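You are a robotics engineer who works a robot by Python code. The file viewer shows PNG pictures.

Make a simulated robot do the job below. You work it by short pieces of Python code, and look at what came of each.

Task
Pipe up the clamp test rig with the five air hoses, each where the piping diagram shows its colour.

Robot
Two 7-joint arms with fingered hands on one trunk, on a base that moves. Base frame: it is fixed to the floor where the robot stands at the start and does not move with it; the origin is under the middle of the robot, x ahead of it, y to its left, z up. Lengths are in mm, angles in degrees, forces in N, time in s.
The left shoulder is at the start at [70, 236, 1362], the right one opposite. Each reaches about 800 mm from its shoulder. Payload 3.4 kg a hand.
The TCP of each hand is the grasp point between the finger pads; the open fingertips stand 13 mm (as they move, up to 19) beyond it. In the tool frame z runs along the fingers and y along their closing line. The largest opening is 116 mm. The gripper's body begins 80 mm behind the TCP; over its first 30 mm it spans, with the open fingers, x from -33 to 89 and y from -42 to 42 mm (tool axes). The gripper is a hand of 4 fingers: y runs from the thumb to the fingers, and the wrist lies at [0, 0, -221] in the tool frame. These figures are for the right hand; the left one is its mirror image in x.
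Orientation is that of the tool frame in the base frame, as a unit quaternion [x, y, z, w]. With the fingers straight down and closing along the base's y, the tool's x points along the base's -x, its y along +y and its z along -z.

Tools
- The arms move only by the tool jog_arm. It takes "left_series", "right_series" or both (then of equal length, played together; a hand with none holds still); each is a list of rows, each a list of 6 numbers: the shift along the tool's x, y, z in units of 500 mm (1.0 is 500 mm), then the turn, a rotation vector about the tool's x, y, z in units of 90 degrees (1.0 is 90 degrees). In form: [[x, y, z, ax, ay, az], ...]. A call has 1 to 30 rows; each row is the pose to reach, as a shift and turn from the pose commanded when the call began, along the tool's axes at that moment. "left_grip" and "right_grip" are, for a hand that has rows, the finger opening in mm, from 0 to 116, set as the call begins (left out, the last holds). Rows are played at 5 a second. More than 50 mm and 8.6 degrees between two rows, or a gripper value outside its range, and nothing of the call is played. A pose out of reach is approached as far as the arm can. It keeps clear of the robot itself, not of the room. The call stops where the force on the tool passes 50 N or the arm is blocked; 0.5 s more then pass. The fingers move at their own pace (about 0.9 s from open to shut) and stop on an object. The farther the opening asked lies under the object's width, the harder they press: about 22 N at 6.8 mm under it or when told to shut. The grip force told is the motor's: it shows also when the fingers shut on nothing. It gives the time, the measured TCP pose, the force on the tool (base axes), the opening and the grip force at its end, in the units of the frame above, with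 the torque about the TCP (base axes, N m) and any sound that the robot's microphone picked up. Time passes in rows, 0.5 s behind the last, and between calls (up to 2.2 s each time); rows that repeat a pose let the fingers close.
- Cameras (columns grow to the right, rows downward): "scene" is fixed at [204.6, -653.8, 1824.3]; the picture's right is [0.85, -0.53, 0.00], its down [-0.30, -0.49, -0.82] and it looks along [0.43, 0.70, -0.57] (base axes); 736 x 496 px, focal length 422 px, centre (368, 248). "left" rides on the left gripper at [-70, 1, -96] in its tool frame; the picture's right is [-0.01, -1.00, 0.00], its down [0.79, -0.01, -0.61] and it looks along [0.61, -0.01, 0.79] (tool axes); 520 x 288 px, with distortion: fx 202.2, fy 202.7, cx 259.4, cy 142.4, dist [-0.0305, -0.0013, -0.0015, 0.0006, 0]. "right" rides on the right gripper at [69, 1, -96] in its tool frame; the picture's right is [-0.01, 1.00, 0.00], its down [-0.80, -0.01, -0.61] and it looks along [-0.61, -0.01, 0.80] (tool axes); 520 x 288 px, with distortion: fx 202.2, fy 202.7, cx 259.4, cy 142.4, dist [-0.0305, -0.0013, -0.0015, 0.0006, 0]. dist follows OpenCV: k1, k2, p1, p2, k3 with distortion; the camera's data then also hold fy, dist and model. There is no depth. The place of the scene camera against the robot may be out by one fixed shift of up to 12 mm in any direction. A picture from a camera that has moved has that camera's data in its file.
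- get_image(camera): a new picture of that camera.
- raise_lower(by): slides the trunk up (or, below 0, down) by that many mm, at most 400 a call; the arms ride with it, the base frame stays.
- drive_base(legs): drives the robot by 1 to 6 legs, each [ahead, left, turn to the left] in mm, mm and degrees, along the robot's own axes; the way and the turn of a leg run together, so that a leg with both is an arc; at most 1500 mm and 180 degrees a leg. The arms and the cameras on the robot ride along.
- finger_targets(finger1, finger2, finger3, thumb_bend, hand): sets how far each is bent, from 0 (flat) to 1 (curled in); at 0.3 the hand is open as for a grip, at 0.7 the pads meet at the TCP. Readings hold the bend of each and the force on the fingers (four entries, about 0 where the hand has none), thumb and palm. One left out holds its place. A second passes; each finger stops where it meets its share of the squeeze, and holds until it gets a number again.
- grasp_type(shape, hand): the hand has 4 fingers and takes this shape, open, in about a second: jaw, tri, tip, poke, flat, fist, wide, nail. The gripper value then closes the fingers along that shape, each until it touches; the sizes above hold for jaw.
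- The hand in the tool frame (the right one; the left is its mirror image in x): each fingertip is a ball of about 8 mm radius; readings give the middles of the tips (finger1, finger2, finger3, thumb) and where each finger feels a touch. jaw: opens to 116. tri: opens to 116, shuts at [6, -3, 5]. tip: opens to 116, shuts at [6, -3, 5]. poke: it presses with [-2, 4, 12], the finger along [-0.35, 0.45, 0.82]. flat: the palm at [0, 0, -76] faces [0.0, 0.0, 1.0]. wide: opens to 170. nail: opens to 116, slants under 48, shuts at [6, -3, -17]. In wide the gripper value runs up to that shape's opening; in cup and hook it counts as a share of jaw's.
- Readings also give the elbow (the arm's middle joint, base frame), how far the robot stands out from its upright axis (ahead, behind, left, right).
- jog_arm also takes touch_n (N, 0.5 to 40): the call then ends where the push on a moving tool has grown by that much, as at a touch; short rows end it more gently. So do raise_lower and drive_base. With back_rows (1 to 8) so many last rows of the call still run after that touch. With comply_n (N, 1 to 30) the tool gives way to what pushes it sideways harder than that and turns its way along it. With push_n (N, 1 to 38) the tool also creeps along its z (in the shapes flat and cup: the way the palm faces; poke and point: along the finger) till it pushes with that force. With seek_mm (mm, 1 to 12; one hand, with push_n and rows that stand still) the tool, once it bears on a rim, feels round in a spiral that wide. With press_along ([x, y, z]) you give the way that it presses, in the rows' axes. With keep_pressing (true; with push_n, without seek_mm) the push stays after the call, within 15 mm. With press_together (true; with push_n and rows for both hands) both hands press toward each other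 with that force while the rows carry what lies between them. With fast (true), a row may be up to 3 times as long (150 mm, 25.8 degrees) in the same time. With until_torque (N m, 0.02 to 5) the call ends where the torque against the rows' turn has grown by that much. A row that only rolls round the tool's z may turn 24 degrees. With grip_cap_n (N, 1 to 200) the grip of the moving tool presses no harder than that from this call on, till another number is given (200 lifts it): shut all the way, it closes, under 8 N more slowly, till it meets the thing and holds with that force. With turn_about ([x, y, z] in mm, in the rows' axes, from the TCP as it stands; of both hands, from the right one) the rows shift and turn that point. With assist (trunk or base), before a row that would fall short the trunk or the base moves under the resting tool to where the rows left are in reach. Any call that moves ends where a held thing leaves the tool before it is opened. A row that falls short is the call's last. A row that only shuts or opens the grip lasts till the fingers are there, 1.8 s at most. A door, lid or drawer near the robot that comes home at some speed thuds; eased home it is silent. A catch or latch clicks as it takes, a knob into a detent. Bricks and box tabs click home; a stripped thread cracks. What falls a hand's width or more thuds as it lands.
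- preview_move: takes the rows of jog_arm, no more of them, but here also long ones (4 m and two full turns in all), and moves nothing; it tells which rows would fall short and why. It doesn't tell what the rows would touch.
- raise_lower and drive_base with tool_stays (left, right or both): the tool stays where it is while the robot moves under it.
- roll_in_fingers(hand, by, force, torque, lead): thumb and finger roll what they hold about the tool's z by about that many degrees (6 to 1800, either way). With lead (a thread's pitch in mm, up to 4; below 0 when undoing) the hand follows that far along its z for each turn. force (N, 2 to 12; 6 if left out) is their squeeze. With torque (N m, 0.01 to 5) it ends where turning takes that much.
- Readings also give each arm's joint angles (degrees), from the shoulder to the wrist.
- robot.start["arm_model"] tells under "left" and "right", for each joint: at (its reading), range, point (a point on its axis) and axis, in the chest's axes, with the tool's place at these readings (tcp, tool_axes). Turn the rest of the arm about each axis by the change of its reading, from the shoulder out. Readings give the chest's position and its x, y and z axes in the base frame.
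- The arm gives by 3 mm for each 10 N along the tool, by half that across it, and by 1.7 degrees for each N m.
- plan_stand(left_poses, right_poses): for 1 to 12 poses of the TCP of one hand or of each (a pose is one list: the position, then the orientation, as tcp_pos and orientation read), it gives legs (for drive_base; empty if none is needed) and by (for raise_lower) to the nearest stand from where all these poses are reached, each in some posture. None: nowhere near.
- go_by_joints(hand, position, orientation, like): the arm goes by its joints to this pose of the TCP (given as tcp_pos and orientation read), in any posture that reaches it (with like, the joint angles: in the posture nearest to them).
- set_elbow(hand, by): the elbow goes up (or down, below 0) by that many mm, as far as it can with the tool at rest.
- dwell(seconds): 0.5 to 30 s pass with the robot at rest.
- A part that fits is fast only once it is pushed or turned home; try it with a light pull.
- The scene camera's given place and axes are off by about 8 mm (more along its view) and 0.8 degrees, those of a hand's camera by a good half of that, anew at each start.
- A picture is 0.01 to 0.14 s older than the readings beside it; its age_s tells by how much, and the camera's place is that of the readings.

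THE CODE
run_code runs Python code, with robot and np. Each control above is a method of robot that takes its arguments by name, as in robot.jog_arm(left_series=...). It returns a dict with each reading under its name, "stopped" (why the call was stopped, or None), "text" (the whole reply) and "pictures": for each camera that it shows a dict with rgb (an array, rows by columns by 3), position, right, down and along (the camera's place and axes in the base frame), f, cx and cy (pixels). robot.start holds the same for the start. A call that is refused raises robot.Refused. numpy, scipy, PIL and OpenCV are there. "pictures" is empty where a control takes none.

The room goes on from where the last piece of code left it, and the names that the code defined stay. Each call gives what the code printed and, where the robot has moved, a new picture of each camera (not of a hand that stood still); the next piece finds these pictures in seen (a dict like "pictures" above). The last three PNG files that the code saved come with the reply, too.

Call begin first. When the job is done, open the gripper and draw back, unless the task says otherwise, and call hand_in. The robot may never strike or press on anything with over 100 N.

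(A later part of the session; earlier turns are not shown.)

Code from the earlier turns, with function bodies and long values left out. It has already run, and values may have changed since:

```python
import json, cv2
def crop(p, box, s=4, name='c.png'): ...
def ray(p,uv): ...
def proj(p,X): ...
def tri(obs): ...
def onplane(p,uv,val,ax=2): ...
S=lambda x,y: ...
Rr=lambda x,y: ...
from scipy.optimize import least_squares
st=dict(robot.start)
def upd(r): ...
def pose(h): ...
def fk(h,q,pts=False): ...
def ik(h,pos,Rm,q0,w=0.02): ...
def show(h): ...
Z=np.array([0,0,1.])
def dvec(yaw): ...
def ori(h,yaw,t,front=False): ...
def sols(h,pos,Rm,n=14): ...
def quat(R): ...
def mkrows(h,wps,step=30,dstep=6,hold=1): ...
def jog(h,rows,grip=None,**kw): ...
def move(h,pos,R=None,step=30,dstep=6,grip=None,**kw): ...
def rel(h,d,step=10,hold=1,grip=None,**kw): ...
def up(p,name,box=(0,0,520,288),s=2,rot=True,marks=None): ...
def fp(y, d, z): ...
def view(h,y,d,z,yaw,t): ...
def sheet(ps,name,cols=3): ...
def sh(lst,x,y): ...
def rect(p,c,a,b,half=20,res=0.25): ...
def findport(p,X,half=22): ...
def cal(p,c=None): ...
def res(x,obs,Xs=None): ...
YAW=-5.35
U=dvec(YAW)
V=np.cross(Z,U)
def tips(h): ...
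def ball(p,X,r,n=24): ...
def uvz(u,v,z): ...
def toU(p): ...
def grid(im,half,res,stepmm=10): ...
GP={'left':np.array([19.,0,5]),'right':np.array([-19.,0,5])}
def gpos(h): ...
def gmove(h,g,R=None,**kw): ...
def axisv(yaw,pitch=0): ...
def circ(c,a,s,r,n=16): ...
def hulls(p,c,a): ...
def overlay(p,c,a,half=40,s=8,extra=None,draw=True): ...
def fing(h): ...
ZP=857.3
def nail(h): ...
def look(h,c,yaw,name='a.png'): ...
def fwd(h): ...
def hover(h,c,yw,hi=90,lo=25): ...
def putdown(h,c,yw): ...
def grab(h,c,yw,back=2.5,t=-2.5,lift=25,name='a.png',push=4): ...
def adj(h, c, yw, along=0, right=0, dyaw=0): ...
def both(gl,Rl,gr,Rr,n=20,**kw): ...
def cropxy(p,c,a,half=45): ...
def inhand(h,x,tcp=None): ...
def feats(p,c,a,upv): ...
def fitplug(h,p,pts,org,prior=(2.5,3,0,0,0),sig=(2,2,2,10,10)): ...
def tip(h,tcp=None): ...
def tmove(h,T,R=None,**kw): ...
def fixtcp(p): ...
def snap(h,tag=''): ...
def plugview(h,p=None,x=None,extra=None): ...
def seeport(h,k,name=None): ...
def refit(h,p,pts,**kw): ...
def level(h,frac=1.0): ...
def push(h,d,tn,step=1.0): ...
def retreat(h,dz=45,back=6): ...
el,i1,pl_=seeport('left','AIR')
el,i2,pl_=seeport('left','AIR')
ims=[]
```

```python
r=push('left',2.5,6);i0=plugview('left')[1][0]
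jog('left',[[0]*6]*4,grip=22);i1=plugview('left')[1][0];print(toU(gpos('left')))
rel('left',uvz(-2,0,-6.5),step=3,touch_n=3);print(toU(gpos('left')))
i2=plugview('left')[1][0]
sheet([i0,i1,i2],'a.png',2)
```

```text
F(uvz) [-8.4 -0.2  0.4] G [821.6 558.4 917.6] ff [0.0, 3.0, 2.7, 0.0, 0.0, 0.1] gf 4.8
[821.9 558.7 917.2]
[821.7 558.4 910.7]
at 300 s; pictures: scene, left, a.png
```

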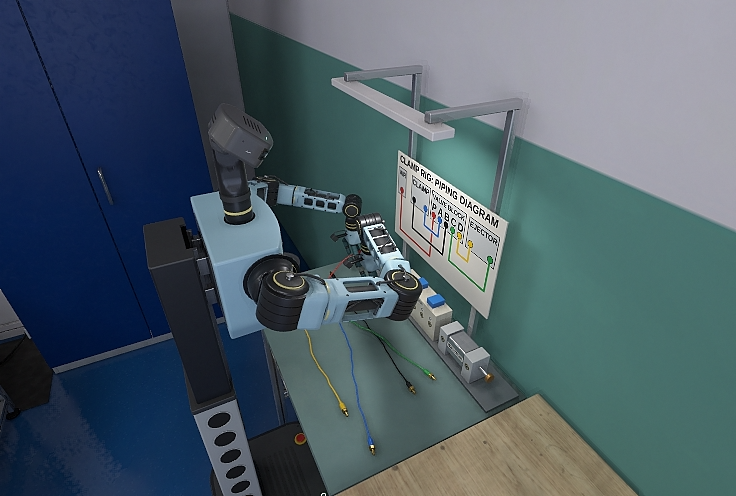

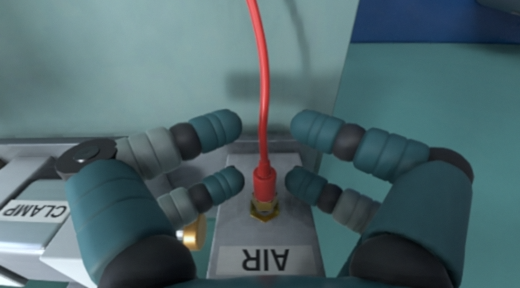

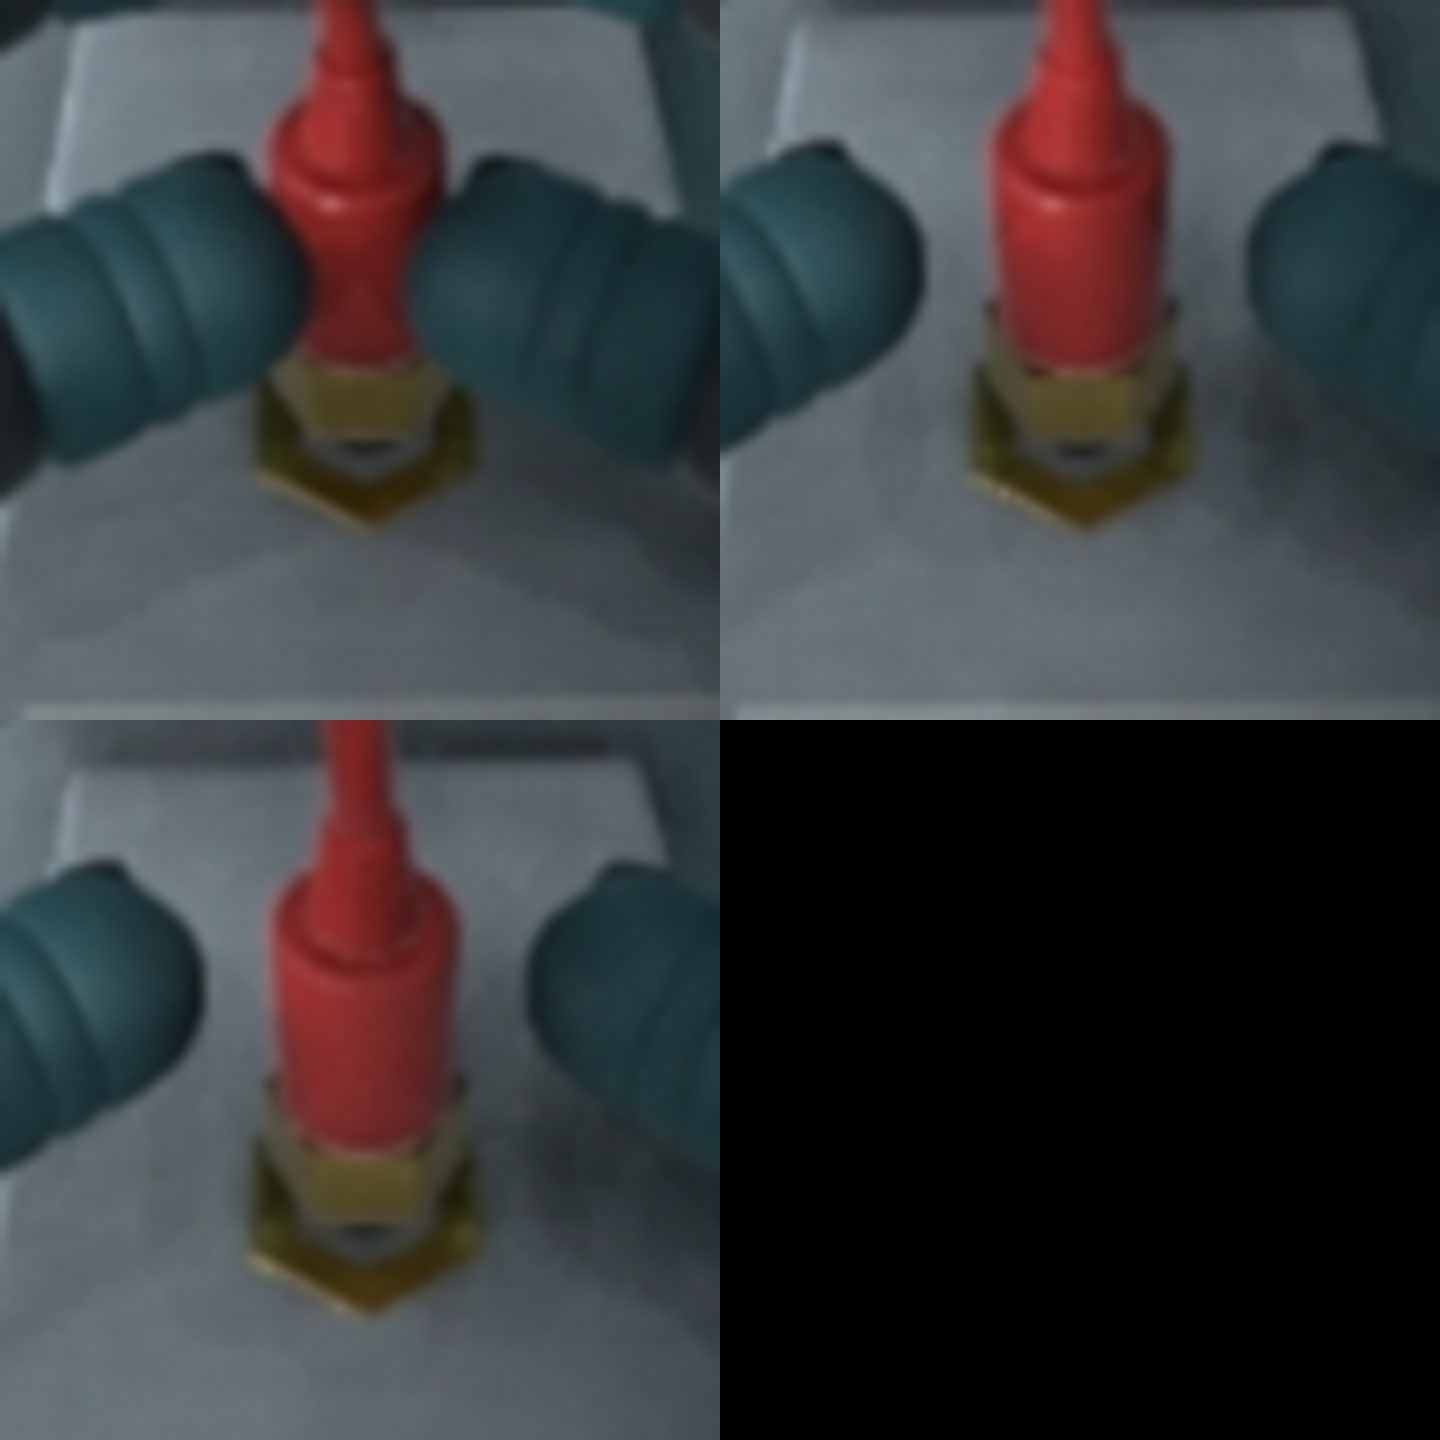

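```python
def Fu(h): return -np.array(st[h+'_wrist_force'])@U
def home(h,fmax=19,maxd=18):
    jog(h,[[0]*6]*4,grip=0);fing(h);print(st.get(h+'_touch'))
    if min(st[h+'_finger forces'][1:3])<12: print('weak grip');return False
    snapd=False;tot=0
    for d in [5]+[2.5]*8:
        r=push(h,d,22);tot+=d;snapd|='snap' in r['text']
        if Fu(h)>fmax-2.5 or tot>=maxd or r['stopped']: break
    i0=plugview(h)[1][0];print('snap',snapd)
    for i in range(6):
        push(h,-min(5,max(1.5,(Fu(h)+6)/2.5)),30)
        if Fu(h)<-4.5: break
    i1=plugview(h)[1][0]
    push(h,2.5,30)
    sheet([i0,i1],'a.png',2);return snapd
rel('left',uvz(-1.5,0,0))
ok=home('left')
```

```text
left w 0.0 gf 22.3 ff [0.0, 19.2, 20.1, 0.1, 0.0, 0.0] tips [[-19.3, 5.8, -18.2], [19.3, 11.5, -18.2], [18.5, -10.8, -17.5], [-18.7, -5.5, -17.3]] F [0.7, -0.2, 1.2]
[None, [19.6, 5.4, -19.0], [18.9, -6.7, -18.6], None]
F(uvz) [-10.1   1.    0. ] G [821.2 558.1 910.4] ff [0.0, 19.4, 20.4, 0.0, 0.1, 0.0] gf 22.3
F(uvz) [-13.4   0.6   0.7] G [823.  559.5 910. ] ff [0.0, 19.6, 20.4, 0.1, 0.0, 0.0] gf 22.5
  >> heard: snap
F(uvz) [-10.2   0.3   1.2] G [826.8 559.2 909.7] ff [0.0, 20.1, 20.2, 0.0, 0.0, 0.0] gf 21.8
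F(uvz) [-15.2   0.4  -0.4] G [827.2 559.  909.9] ff [0.0, 20.1, 20.5, 0.0, 0.0, 0.0] gf 21.7
F(uvz) [-19.3   0.2   0.9] G [828.4 558.8 910. ] ff [0.0, 20.4, 20.5, 0.0, 0.0, 0.0] gf 21.9
snap True
F(uvz) [-12.9   0.6   0.6] G [828.  558.7 909.9] ff [0.0, 20.0, 20.9, 0.0, 0.0, 0.1] gf 22.2
F(uvz) [-0.8 -1.3  0.2] G [825.4 558.4 910.8] ff [0.0, 20.5, 20.1, 0.0, 0.0, 0.0] gf 22.0
F(uvz) [ 6.3 -0.7 -0.6] G [825.  558.5 910.9] ff [0.0, 20.1, 20.2, 0.1, 0.0, 0.0] gf 21.9
F(uvz) [ 1.6 -0.8 -1.4] G [825.1 558.7 910.9] ff [0.0, 20.4, 19.9, 0.0, 0.0, 0.0] gf 21.5
at 314 s; pictures: scene, left, a.png
```

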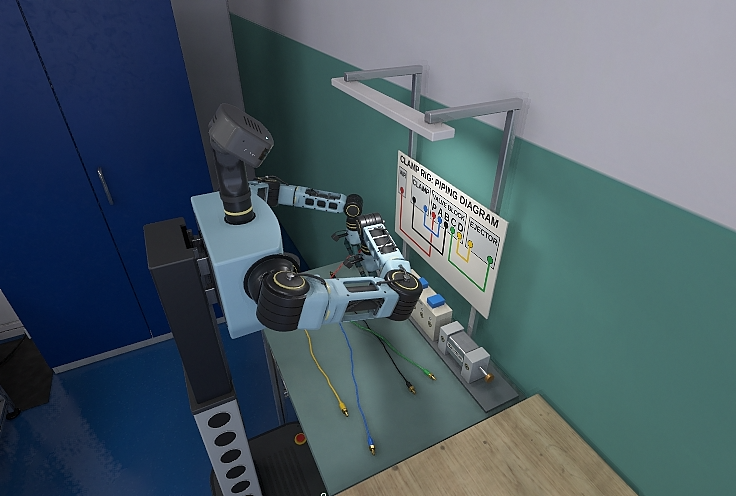

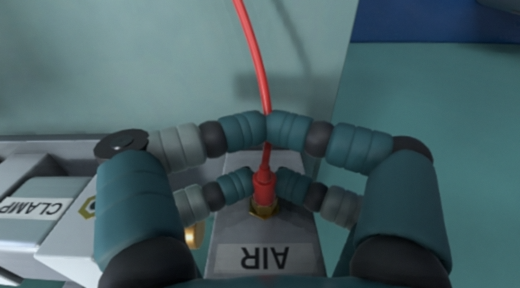

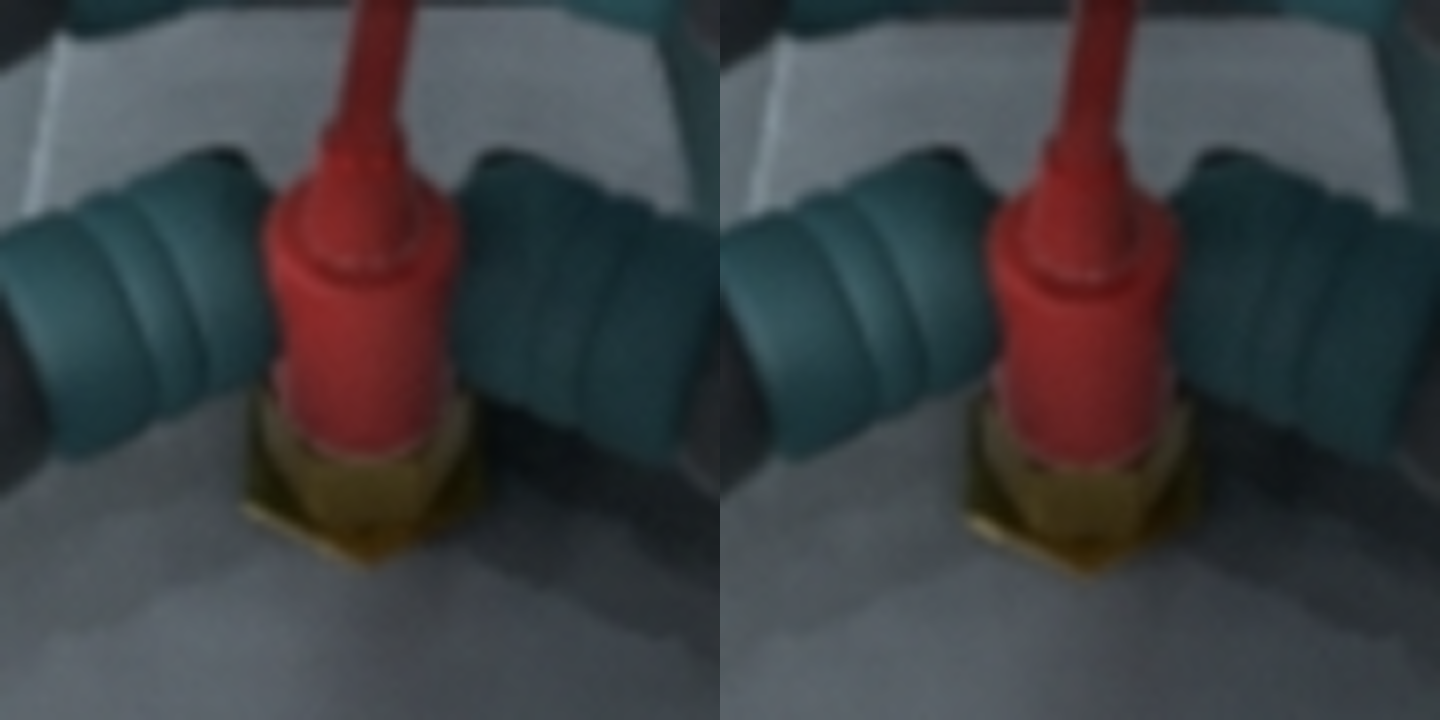

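```python
def release(h,w=22):
    jog(h,[[0]*6]*4,grip=w);return retreat(h)
release('left')
def survey(name='a.png'):
    move('left',uvz(680,440,1090),ori('left',YAW,-22));move('right',uvz(680,40,1090),ori('right',YAW,-22))
    a=cal(snap('left'));b=cal(snap('right'));return a,b
def topview(p,c=(640,210),half=430,res=0.7):
    im=rect(p,uvz(c[0],c[1],ZP-3),-V,-U,half,res);n=im.shape[0]//2
    for u in range(400,900,100):
        for v in range(-200,700,100):
            x,y=int(n-(v-c[1])/res),int(n-(u-c[0])/res);cv2.drawMarker(im,(x,y),(255,0,255),cv2.MARKER_CROSS,8,1);cv2.putText(im,f'{u},{v}',(x+3,y-3),0,0.33,(255,255,255),1)
    return im[int(n-(900-c[0])/res):int(n+(c[0]-400)/res)]
for h in('left','right'):
    jog(h,[[0]*6]*3,grip=116)
a,b=survey();sheet([topview(a),topview(b)],'a.png',1);show('left');show('right')
```

```text
left p [ 719.3  374.4 1090.7] z [-0.37, 0.04, -0.928] x [0.925, -0.082, -0.372] F [1.0, 1.2, 0.1] w 114.4 gf 0.0 q [81.0, 54.0, -75.0, 111.0, 106.0, -111.0, -29.0] elb [626.0, 613.0, 1250.0] stop None
right p [ 679.3  -23.9 1088.6] z [-0.37, 0.038, -0.928] x [-0.925, 0.082, 0.372] F [-0.5, -0.2, -0.3] w 116.1 gf 0.1 q [86.0, 53.0, -82.0, 112.0, 109.0, -106.0, -27.0] elb [558.0, -260.0, 1266.0] stop None
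at 327 s; pictures: scene, right, left, a.png
```

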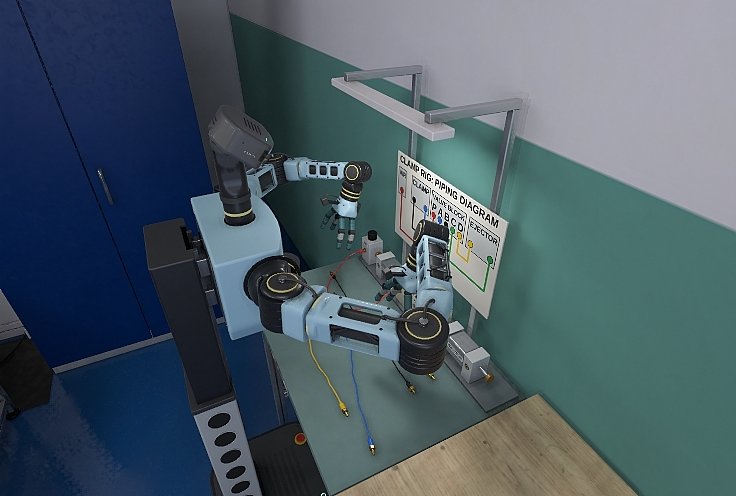

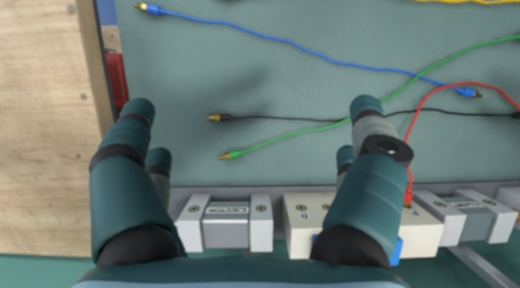

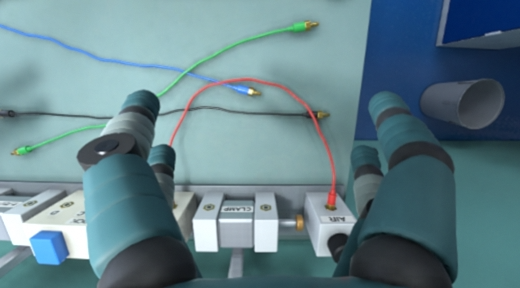

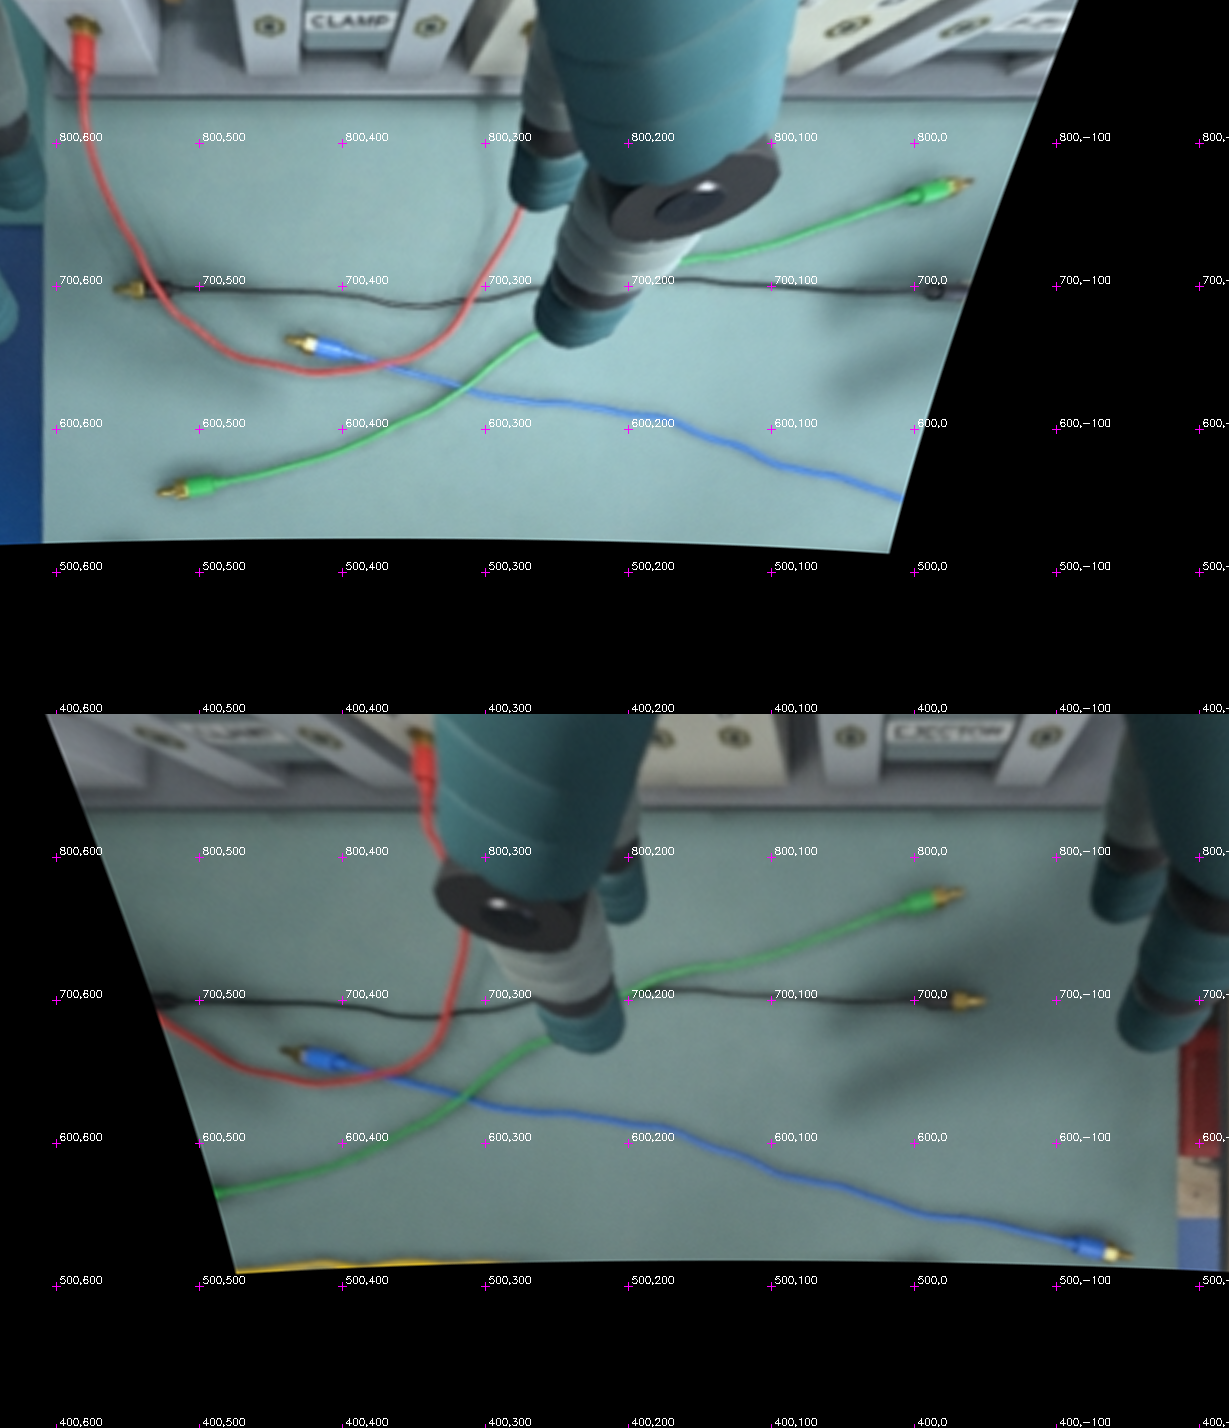

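```python
def jaw(h,w=26):
    if st[h+'_shape']!='jaw': upd(robot.grasp_type(shape='jaw',hand=h))
    GP[h]=np.array([19. if h=='left' else -19.,0,5]);jog(h,[[0]*6]*3,grip=w)
move('left',uvz(680,480,1060),ori('left',YAW,0))
move('right',uvz(700,20,1030),ori('right',YAW-40,0));jaw('right')
c=uvz(768,-10,ZP);yw=YAW-75
p=hover('right',c,yw)
```

```text
right p [760.7 -62.5 888.8] z [-0.0, 0.003, -1.0] x [-0.163, 0.987, 0.003] F [0.0, 0.6, 0.3] w 24.5 gf 0.0 q [64.0, 52.0, -89.0, 101.0, 70.0, -74.0, 38.0] elb [538.0, -254.0, 1199.0] stop None
at 339 s; pictures: scene, right, left, a.png
```

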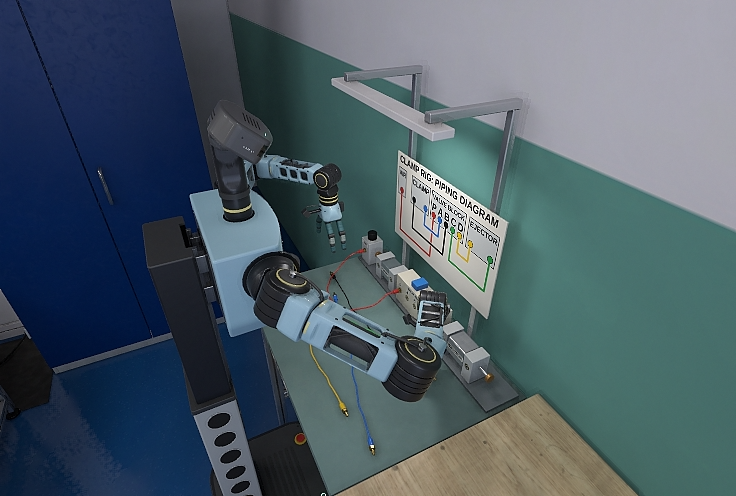

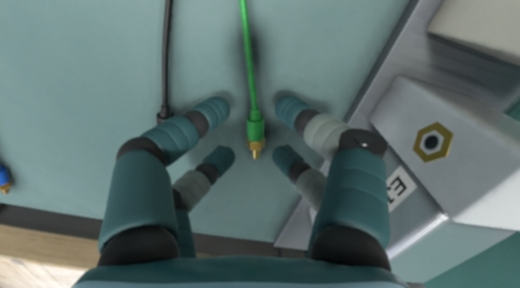

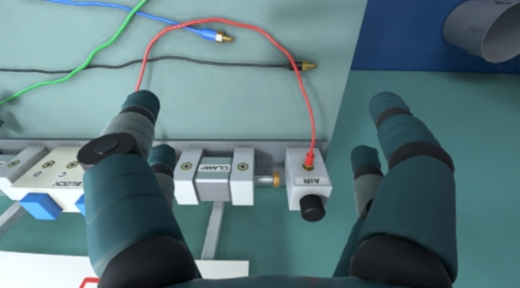

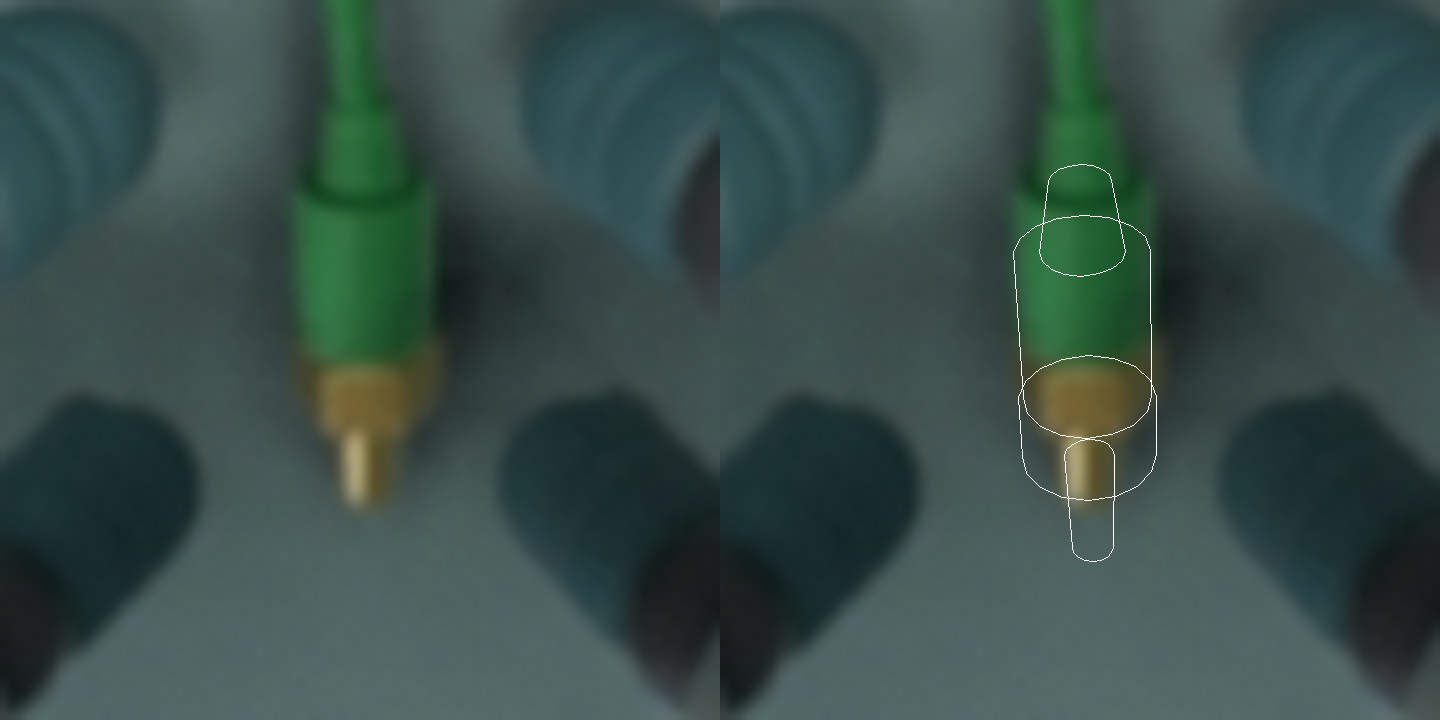

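```python
def fixc(p,c,yw,pts):
    org=cropxy(p,c,dvec(yw));uv=(np.array(pts,float)+.5)/8-.5+org
    f=lambda x:(feats(p,np.array([x[0],x[1],ZP]),dvec(x[2]),Z)-uv).ravel()
    s=least_squares(f,[c[0],c[1],yw]);c2=np.array([s.x[0],s.x[1],ZP]);print('plug',toU(c2),'yaw',round(s.x[2]-YAW,1),'res',s.fun);return c2,s.x[2]
c,yw=fixc(p,c,yw,[(364,212),(367,368),(368,432),(368,502)])
grab('right',c,yw,back=0.5,name='b.png')
gmove('right',uvz(720,5,935),ori('right',YAW-85,0),step=15,dstep=4);fing('right')
gmove('right',uvz(600,-20,925),ori('right',YAW-88,0),step=15,dstep=4);fing('right')
p=cal(snap('right'))
```

```text
plug [766.2  -1.6 857.3] yaw -76.0 res [ 0.1 -0.1 -0.1  0.3 -0.1  0.4  0.1 -0.7]
STOPPED: stopped in row 6 (right hand): the force on the tool changed by as much as was asked; the commanded pose now lies on the row's line, as far along as the tool got
touch [765.2  -2.2 859.2] want [766.1  -1.2 857.3]
right w 0.0 gf 21.9 ff [0.0, 20.6, 19.9, 0.0, 0.1, 0.0] tips [[19.1, 6.0, 5.0], [-18.4, 10.5, 3.8], [-19.0, -9.8, 4.2], [18.9, -3.8, 4.8]] F [0.0, -1.1, 4.5]
right w 0.0 gf 4.9 ff [0.1, 5.0, 4.8, 0.1, 0.1, 0.1] tips [[19.0, 7.3, 6.2], [-18.3, 12.0, 5.0], [-19.5, -11.6, 5.4], [19.1, -4.3, 6.2]] F [-0.1, -0.2, -0.5]
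[None, [-18.5, 6.1, 7.3], [-19.1, -5.9, 6.8], None]
right w 0.0 gf 4.8 ff [0.0, 4.8, 4.7, 0.0, 0.0, 0.1] tips [[19.0, 7.3, 6.2], [-18.3, 12.0, 5.0], [-19.5, -11.6, 5.4], [18.6, -4.0, 4.3]] F [-0.3, -0.1, -0.1]
right w 0.0 gf 5.1 ff [0.1, 4.3, 4.3, 0.0, 0.1, 0.0] tips [[19.0, 7.3, 6.2], [-18.3, 12.0, 5.0], [-19.5, -11.6, 5.4], [18.6, -4.0, 4.3]] F [0.7, -0.7, 0.5]
at 353 s; pictures: scene, right, b.png
```

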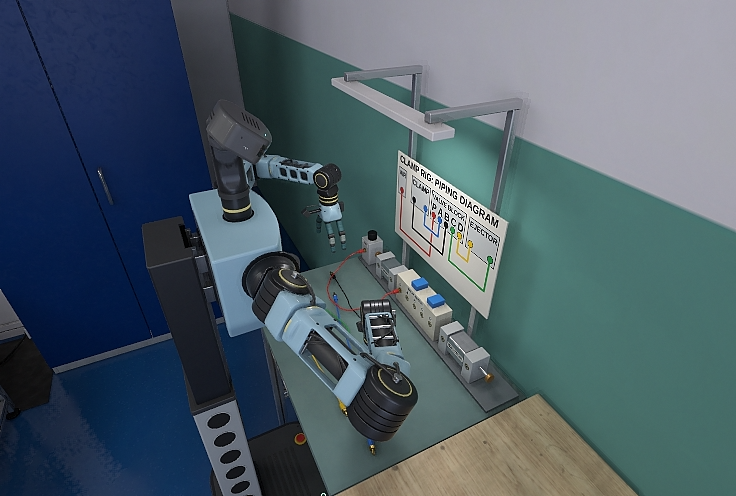

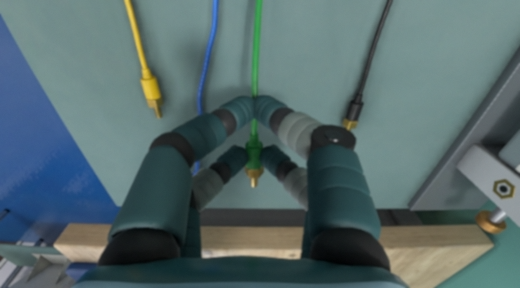

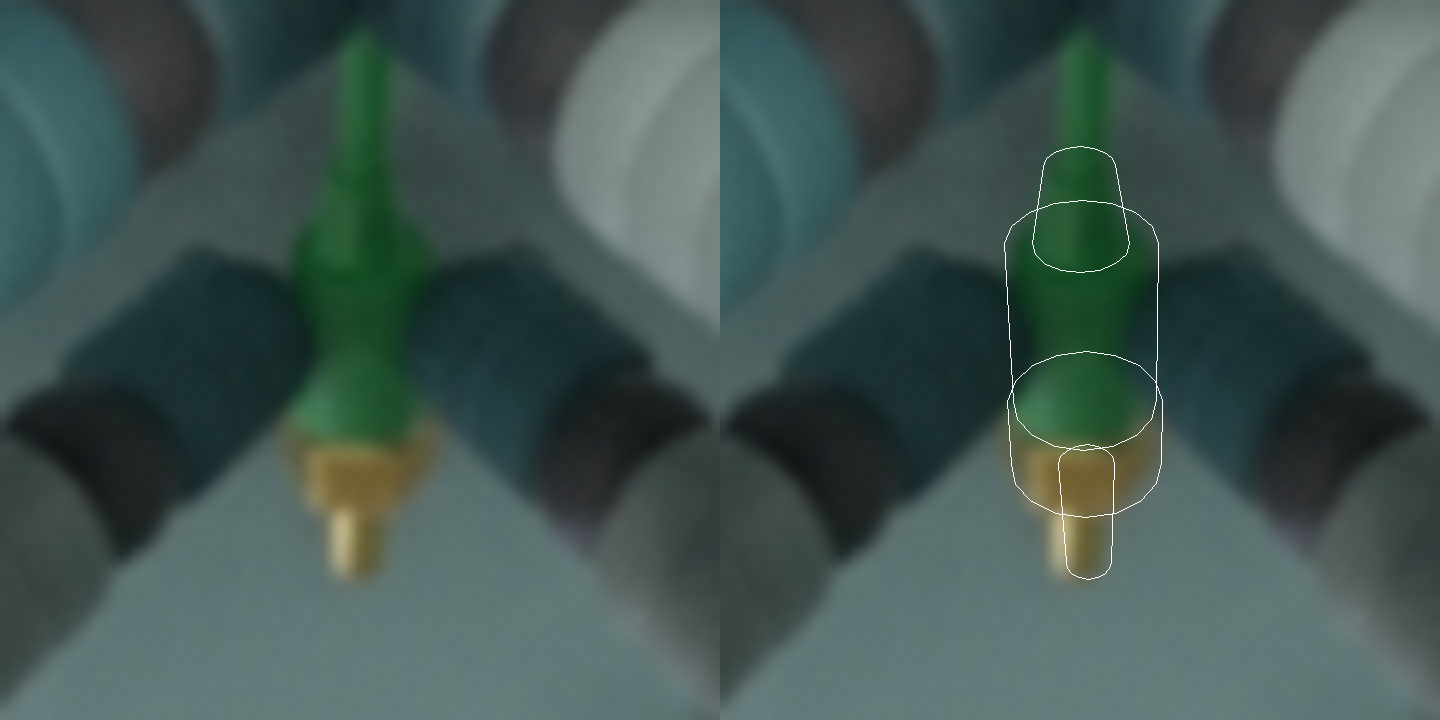

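```python
putdown('right',uvz(605,-30,ZP),YAW-85)
move('right',uvz(660,0,990),ori('right',YAW-88,0));nail('right')
c=uvz(700,-17,ZP);yw=YAW-89
p=hover('right',c,yw)
a=cal(snap('left'));sheet([topview(a)],'b.png',1)
```

```text
STOPPED: stopped in row 6 (right hand): the force on the tool changed by as much as was asked; the commanded pose now lies on the row's line, as far along as the tool got
down [605.3 -29.7 862.7]
right p [698.3 -62.5 865.3] z [0.0, 0.0, -1.0] x [0.075, 0.997, 0.0] F [0.7, 0.5, -0.3] w 25.1 gf 0.0 q [60.0, 60.0, -92.0, 114.0, 64.0, -71.0, 58.0] elb [509.0, -274.0, 1197.0] stop None
at 369 s; pictures: scene, right, a.png, b.png
```

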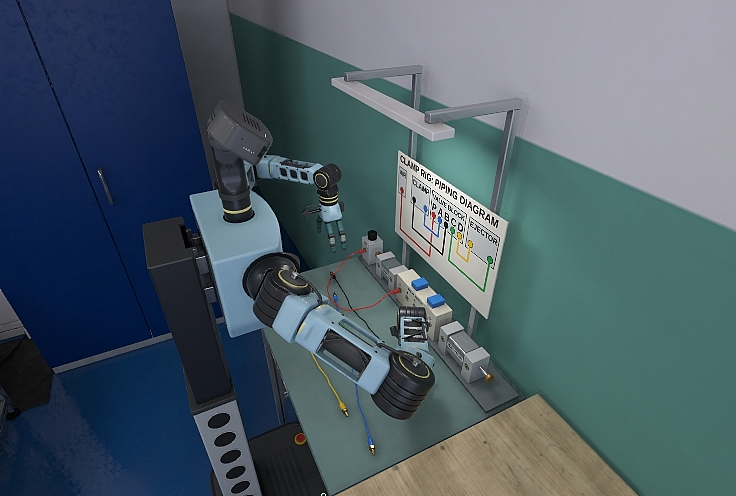

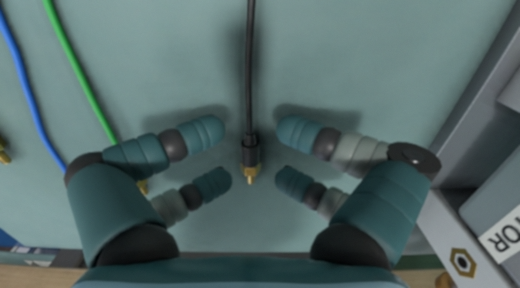

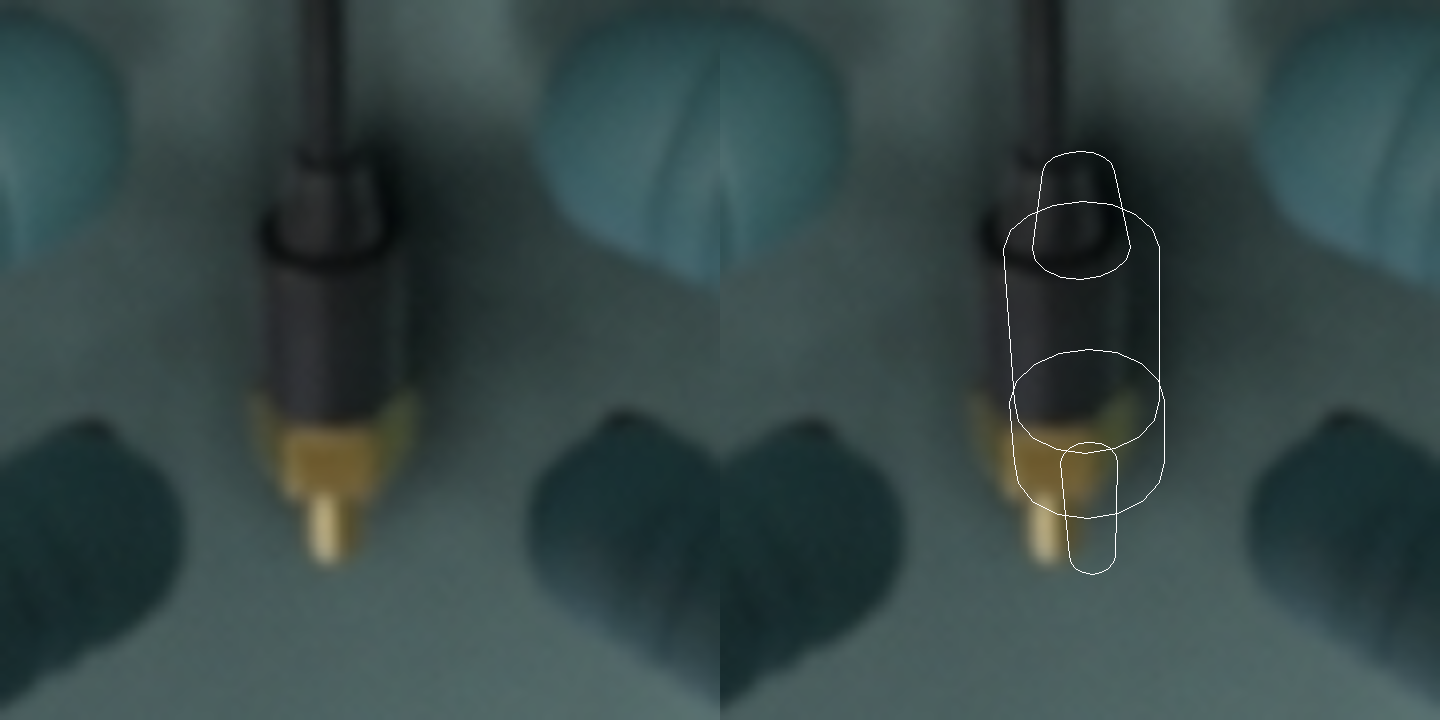

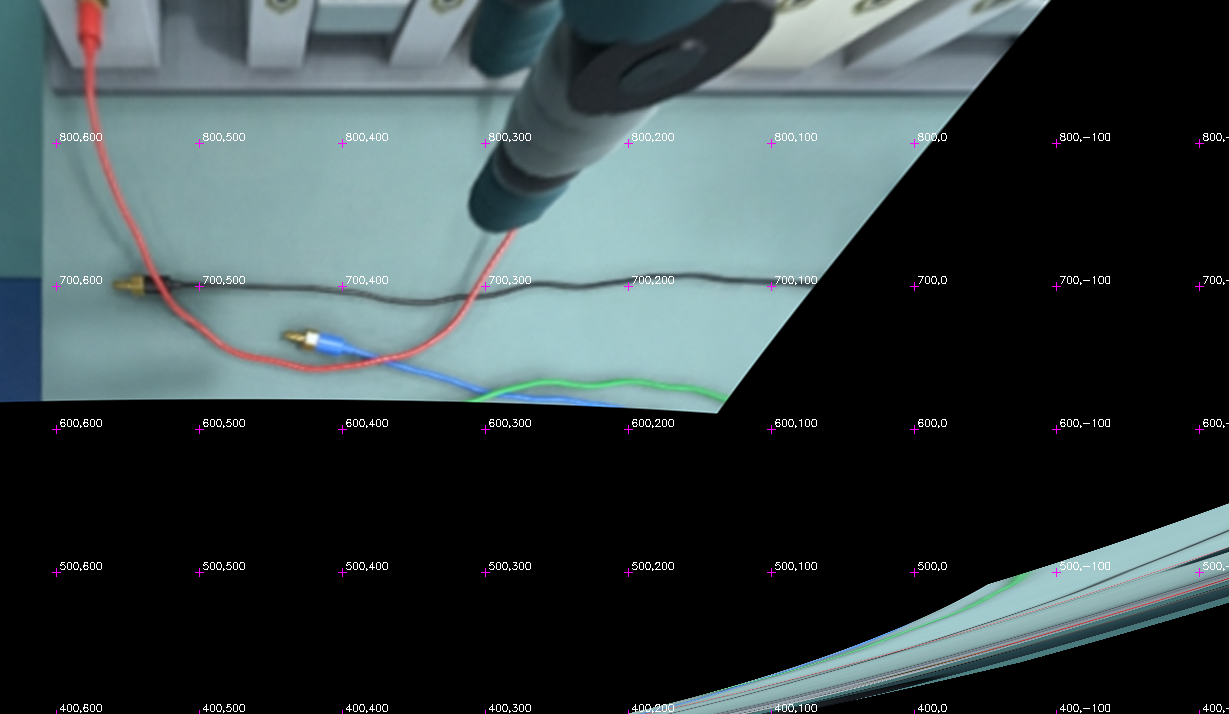

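```python
c,yw=fixc(p,c,yw,[(331,273),(332,428),(332,495),(333,558)])
grab('right',c,yw,name='b.png')
move('left',uvz(640,370,1060),ori('left',YAW,0))
gmove('right',uvz(700,-100,925),ori('right',YAW-90,0),step=10);fing('right')
gmove('right',uvz(700,-170,975),ori('right',YAW-90,5),step=10);fing('right')
a=cal(snap('left'));sheet([topview(a)],'a.png',1)
```

```text
plug [697.4 -14.5 857.3] yaw -91.2 res [ 0.  -0.  -0.1  0.6 -0.   0.4  0.1 -1.1]
STOPPED: stopped in row 5 (right hand): the force on the tool changed by as much as was asked; the commanded pose now lies on the row's line, as far along as the tool got
touch [696.5 -14.2 860.3] want [697.5 -12.  857.3]
right w 0.1 gf 21.3 ff [0.0, 19.6, 20.1, 0.0, 0.1, 0.0] tips [[19.1, 6.0, -17.1], [-19.0, 10.7, -18.1], [-19.3, -11.4, -19.3], [19.6, -5.4, -16.4]] F [-0.3, -0.7, 4.6]
right w 0.1 gf 22.0 ff [0.0, 17.4, 17.6, 0.1, 0.0, 0.0] tips [[19.1, 6.0, -17.1], [-19.0, 10.7, -18.1], [-19.3, -11.4, -19.3], [19.6, -5.4, -16.4]] F [-0.1, 0.1, -0.9]
[None, [-19.6, 5.8, -17.5], [-19.0, -6.1, -17.5], None]
right w 0.1 gf 22.4 ff [0.1, 16.6, 16.5, 0.1, 0.0, 0.0] tips [[19.1, 6.0, -17.1], [-18.9, 11.0, -18.8], [-19.3, -11.4, -19.3], [19.6, -5.4, -16.4]] F [-0.3, -0.1, -0.8]
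right w 0.1 gf 5.0 ff [0.1, 4.2, 4.4, 0.0, 0.0, 0.0] tips [[18.8, 7.0, -17.7], [-18.1, 11.0, -18.1], [-18.9, -11.8, -18.7], [19.6, -5.4, -16.4]] F [0.0, 0.3, -0.7]
at 384 s; pictures: scene, right, left, b.png, a.png
```

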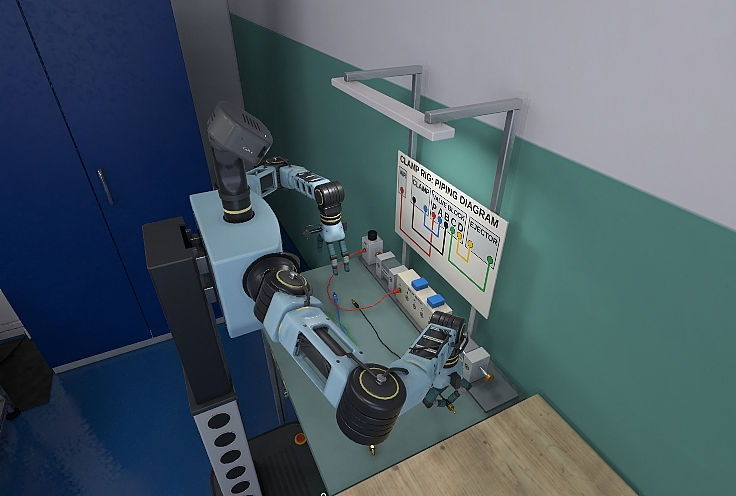

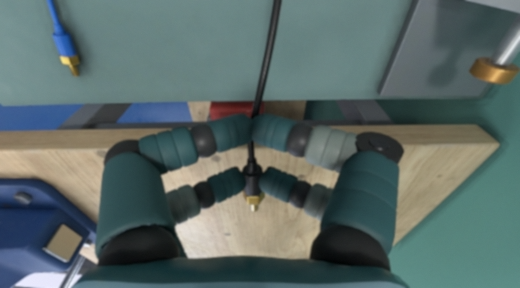

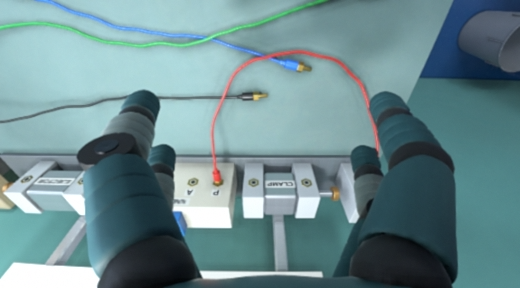

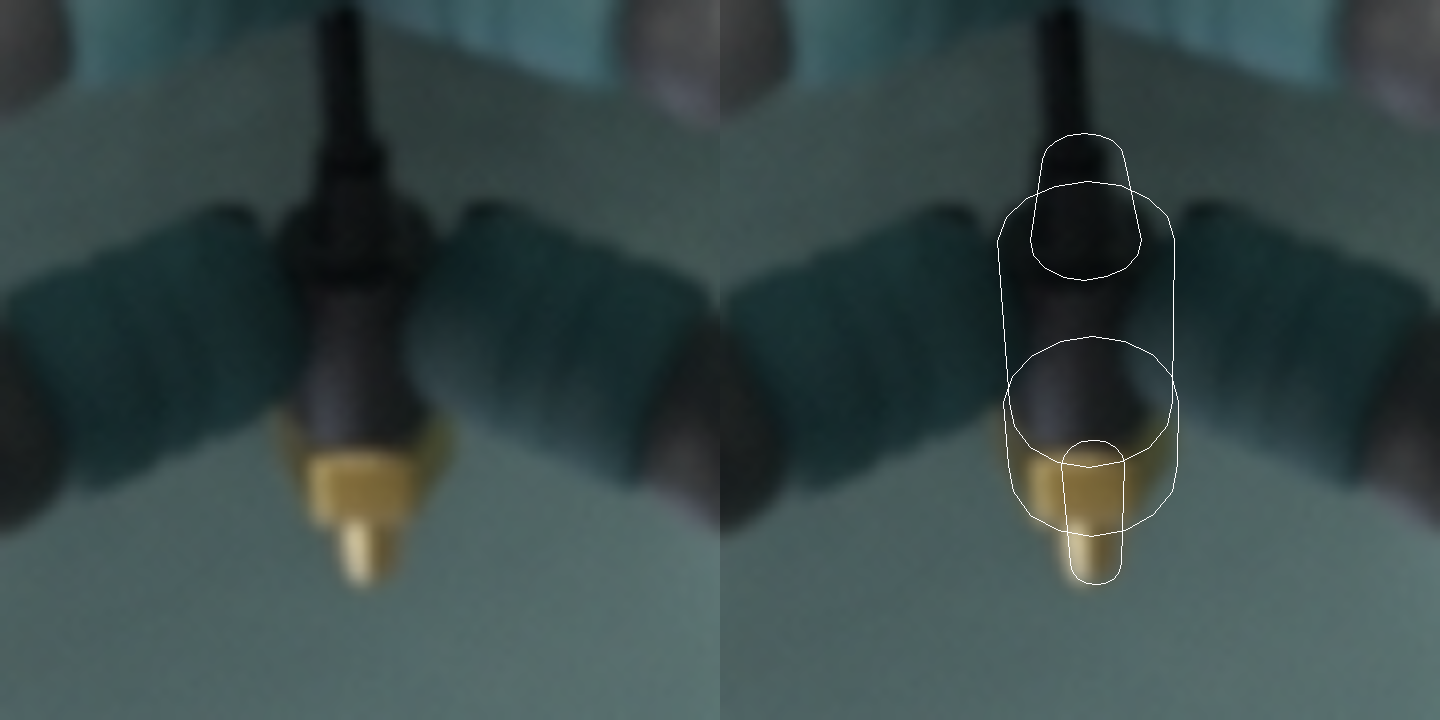

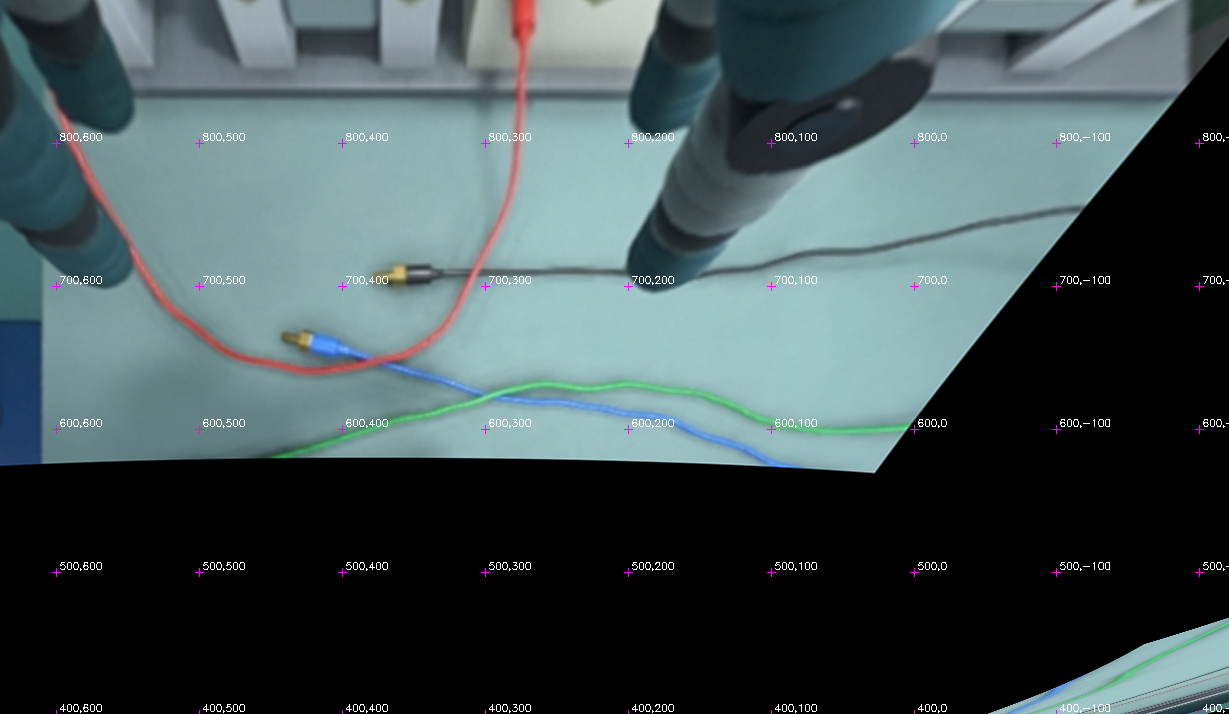

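```python
gmove('right',uvz(700,-258,995),ori('right',YAW-90,5),step=10);fing('right');show('right')
move('left',uvz(650,280,1020),ori('left',YAW,0))
a=cal(snap('left'));sheet([grid(rect(a,uvz(710,260,ZP),-V,-U,100,0.25),100,0.25)],'a.png',1)
```

```text
right w 0.1 gf 5.1 ff [0.0, 3.3, 3.4, 0.1, 0.1, 0.0] tips [[18.8, 7.0, -17.7], [-18.5, 11.5, -17.5], [-18.9, -11.8, -18.7], [19.6, -5.4, -16.4]] F [-0.2, 0.6, -1.1]
right p [ 675.7 -304.7  975.1] z [-0.007, -0.085, -0.996] x [0.094, 0.992, -0.085] F [-0.2, 0.6, -1.1] w 0.1 gf 5.1 q [64.0, 92.0, -80.0, 108.0, 81.0, -77.0, 19.0] elb [384.0, -320.0, 1277.0] stop None
at 389 s; pictures: scene, right, left, a.png
```

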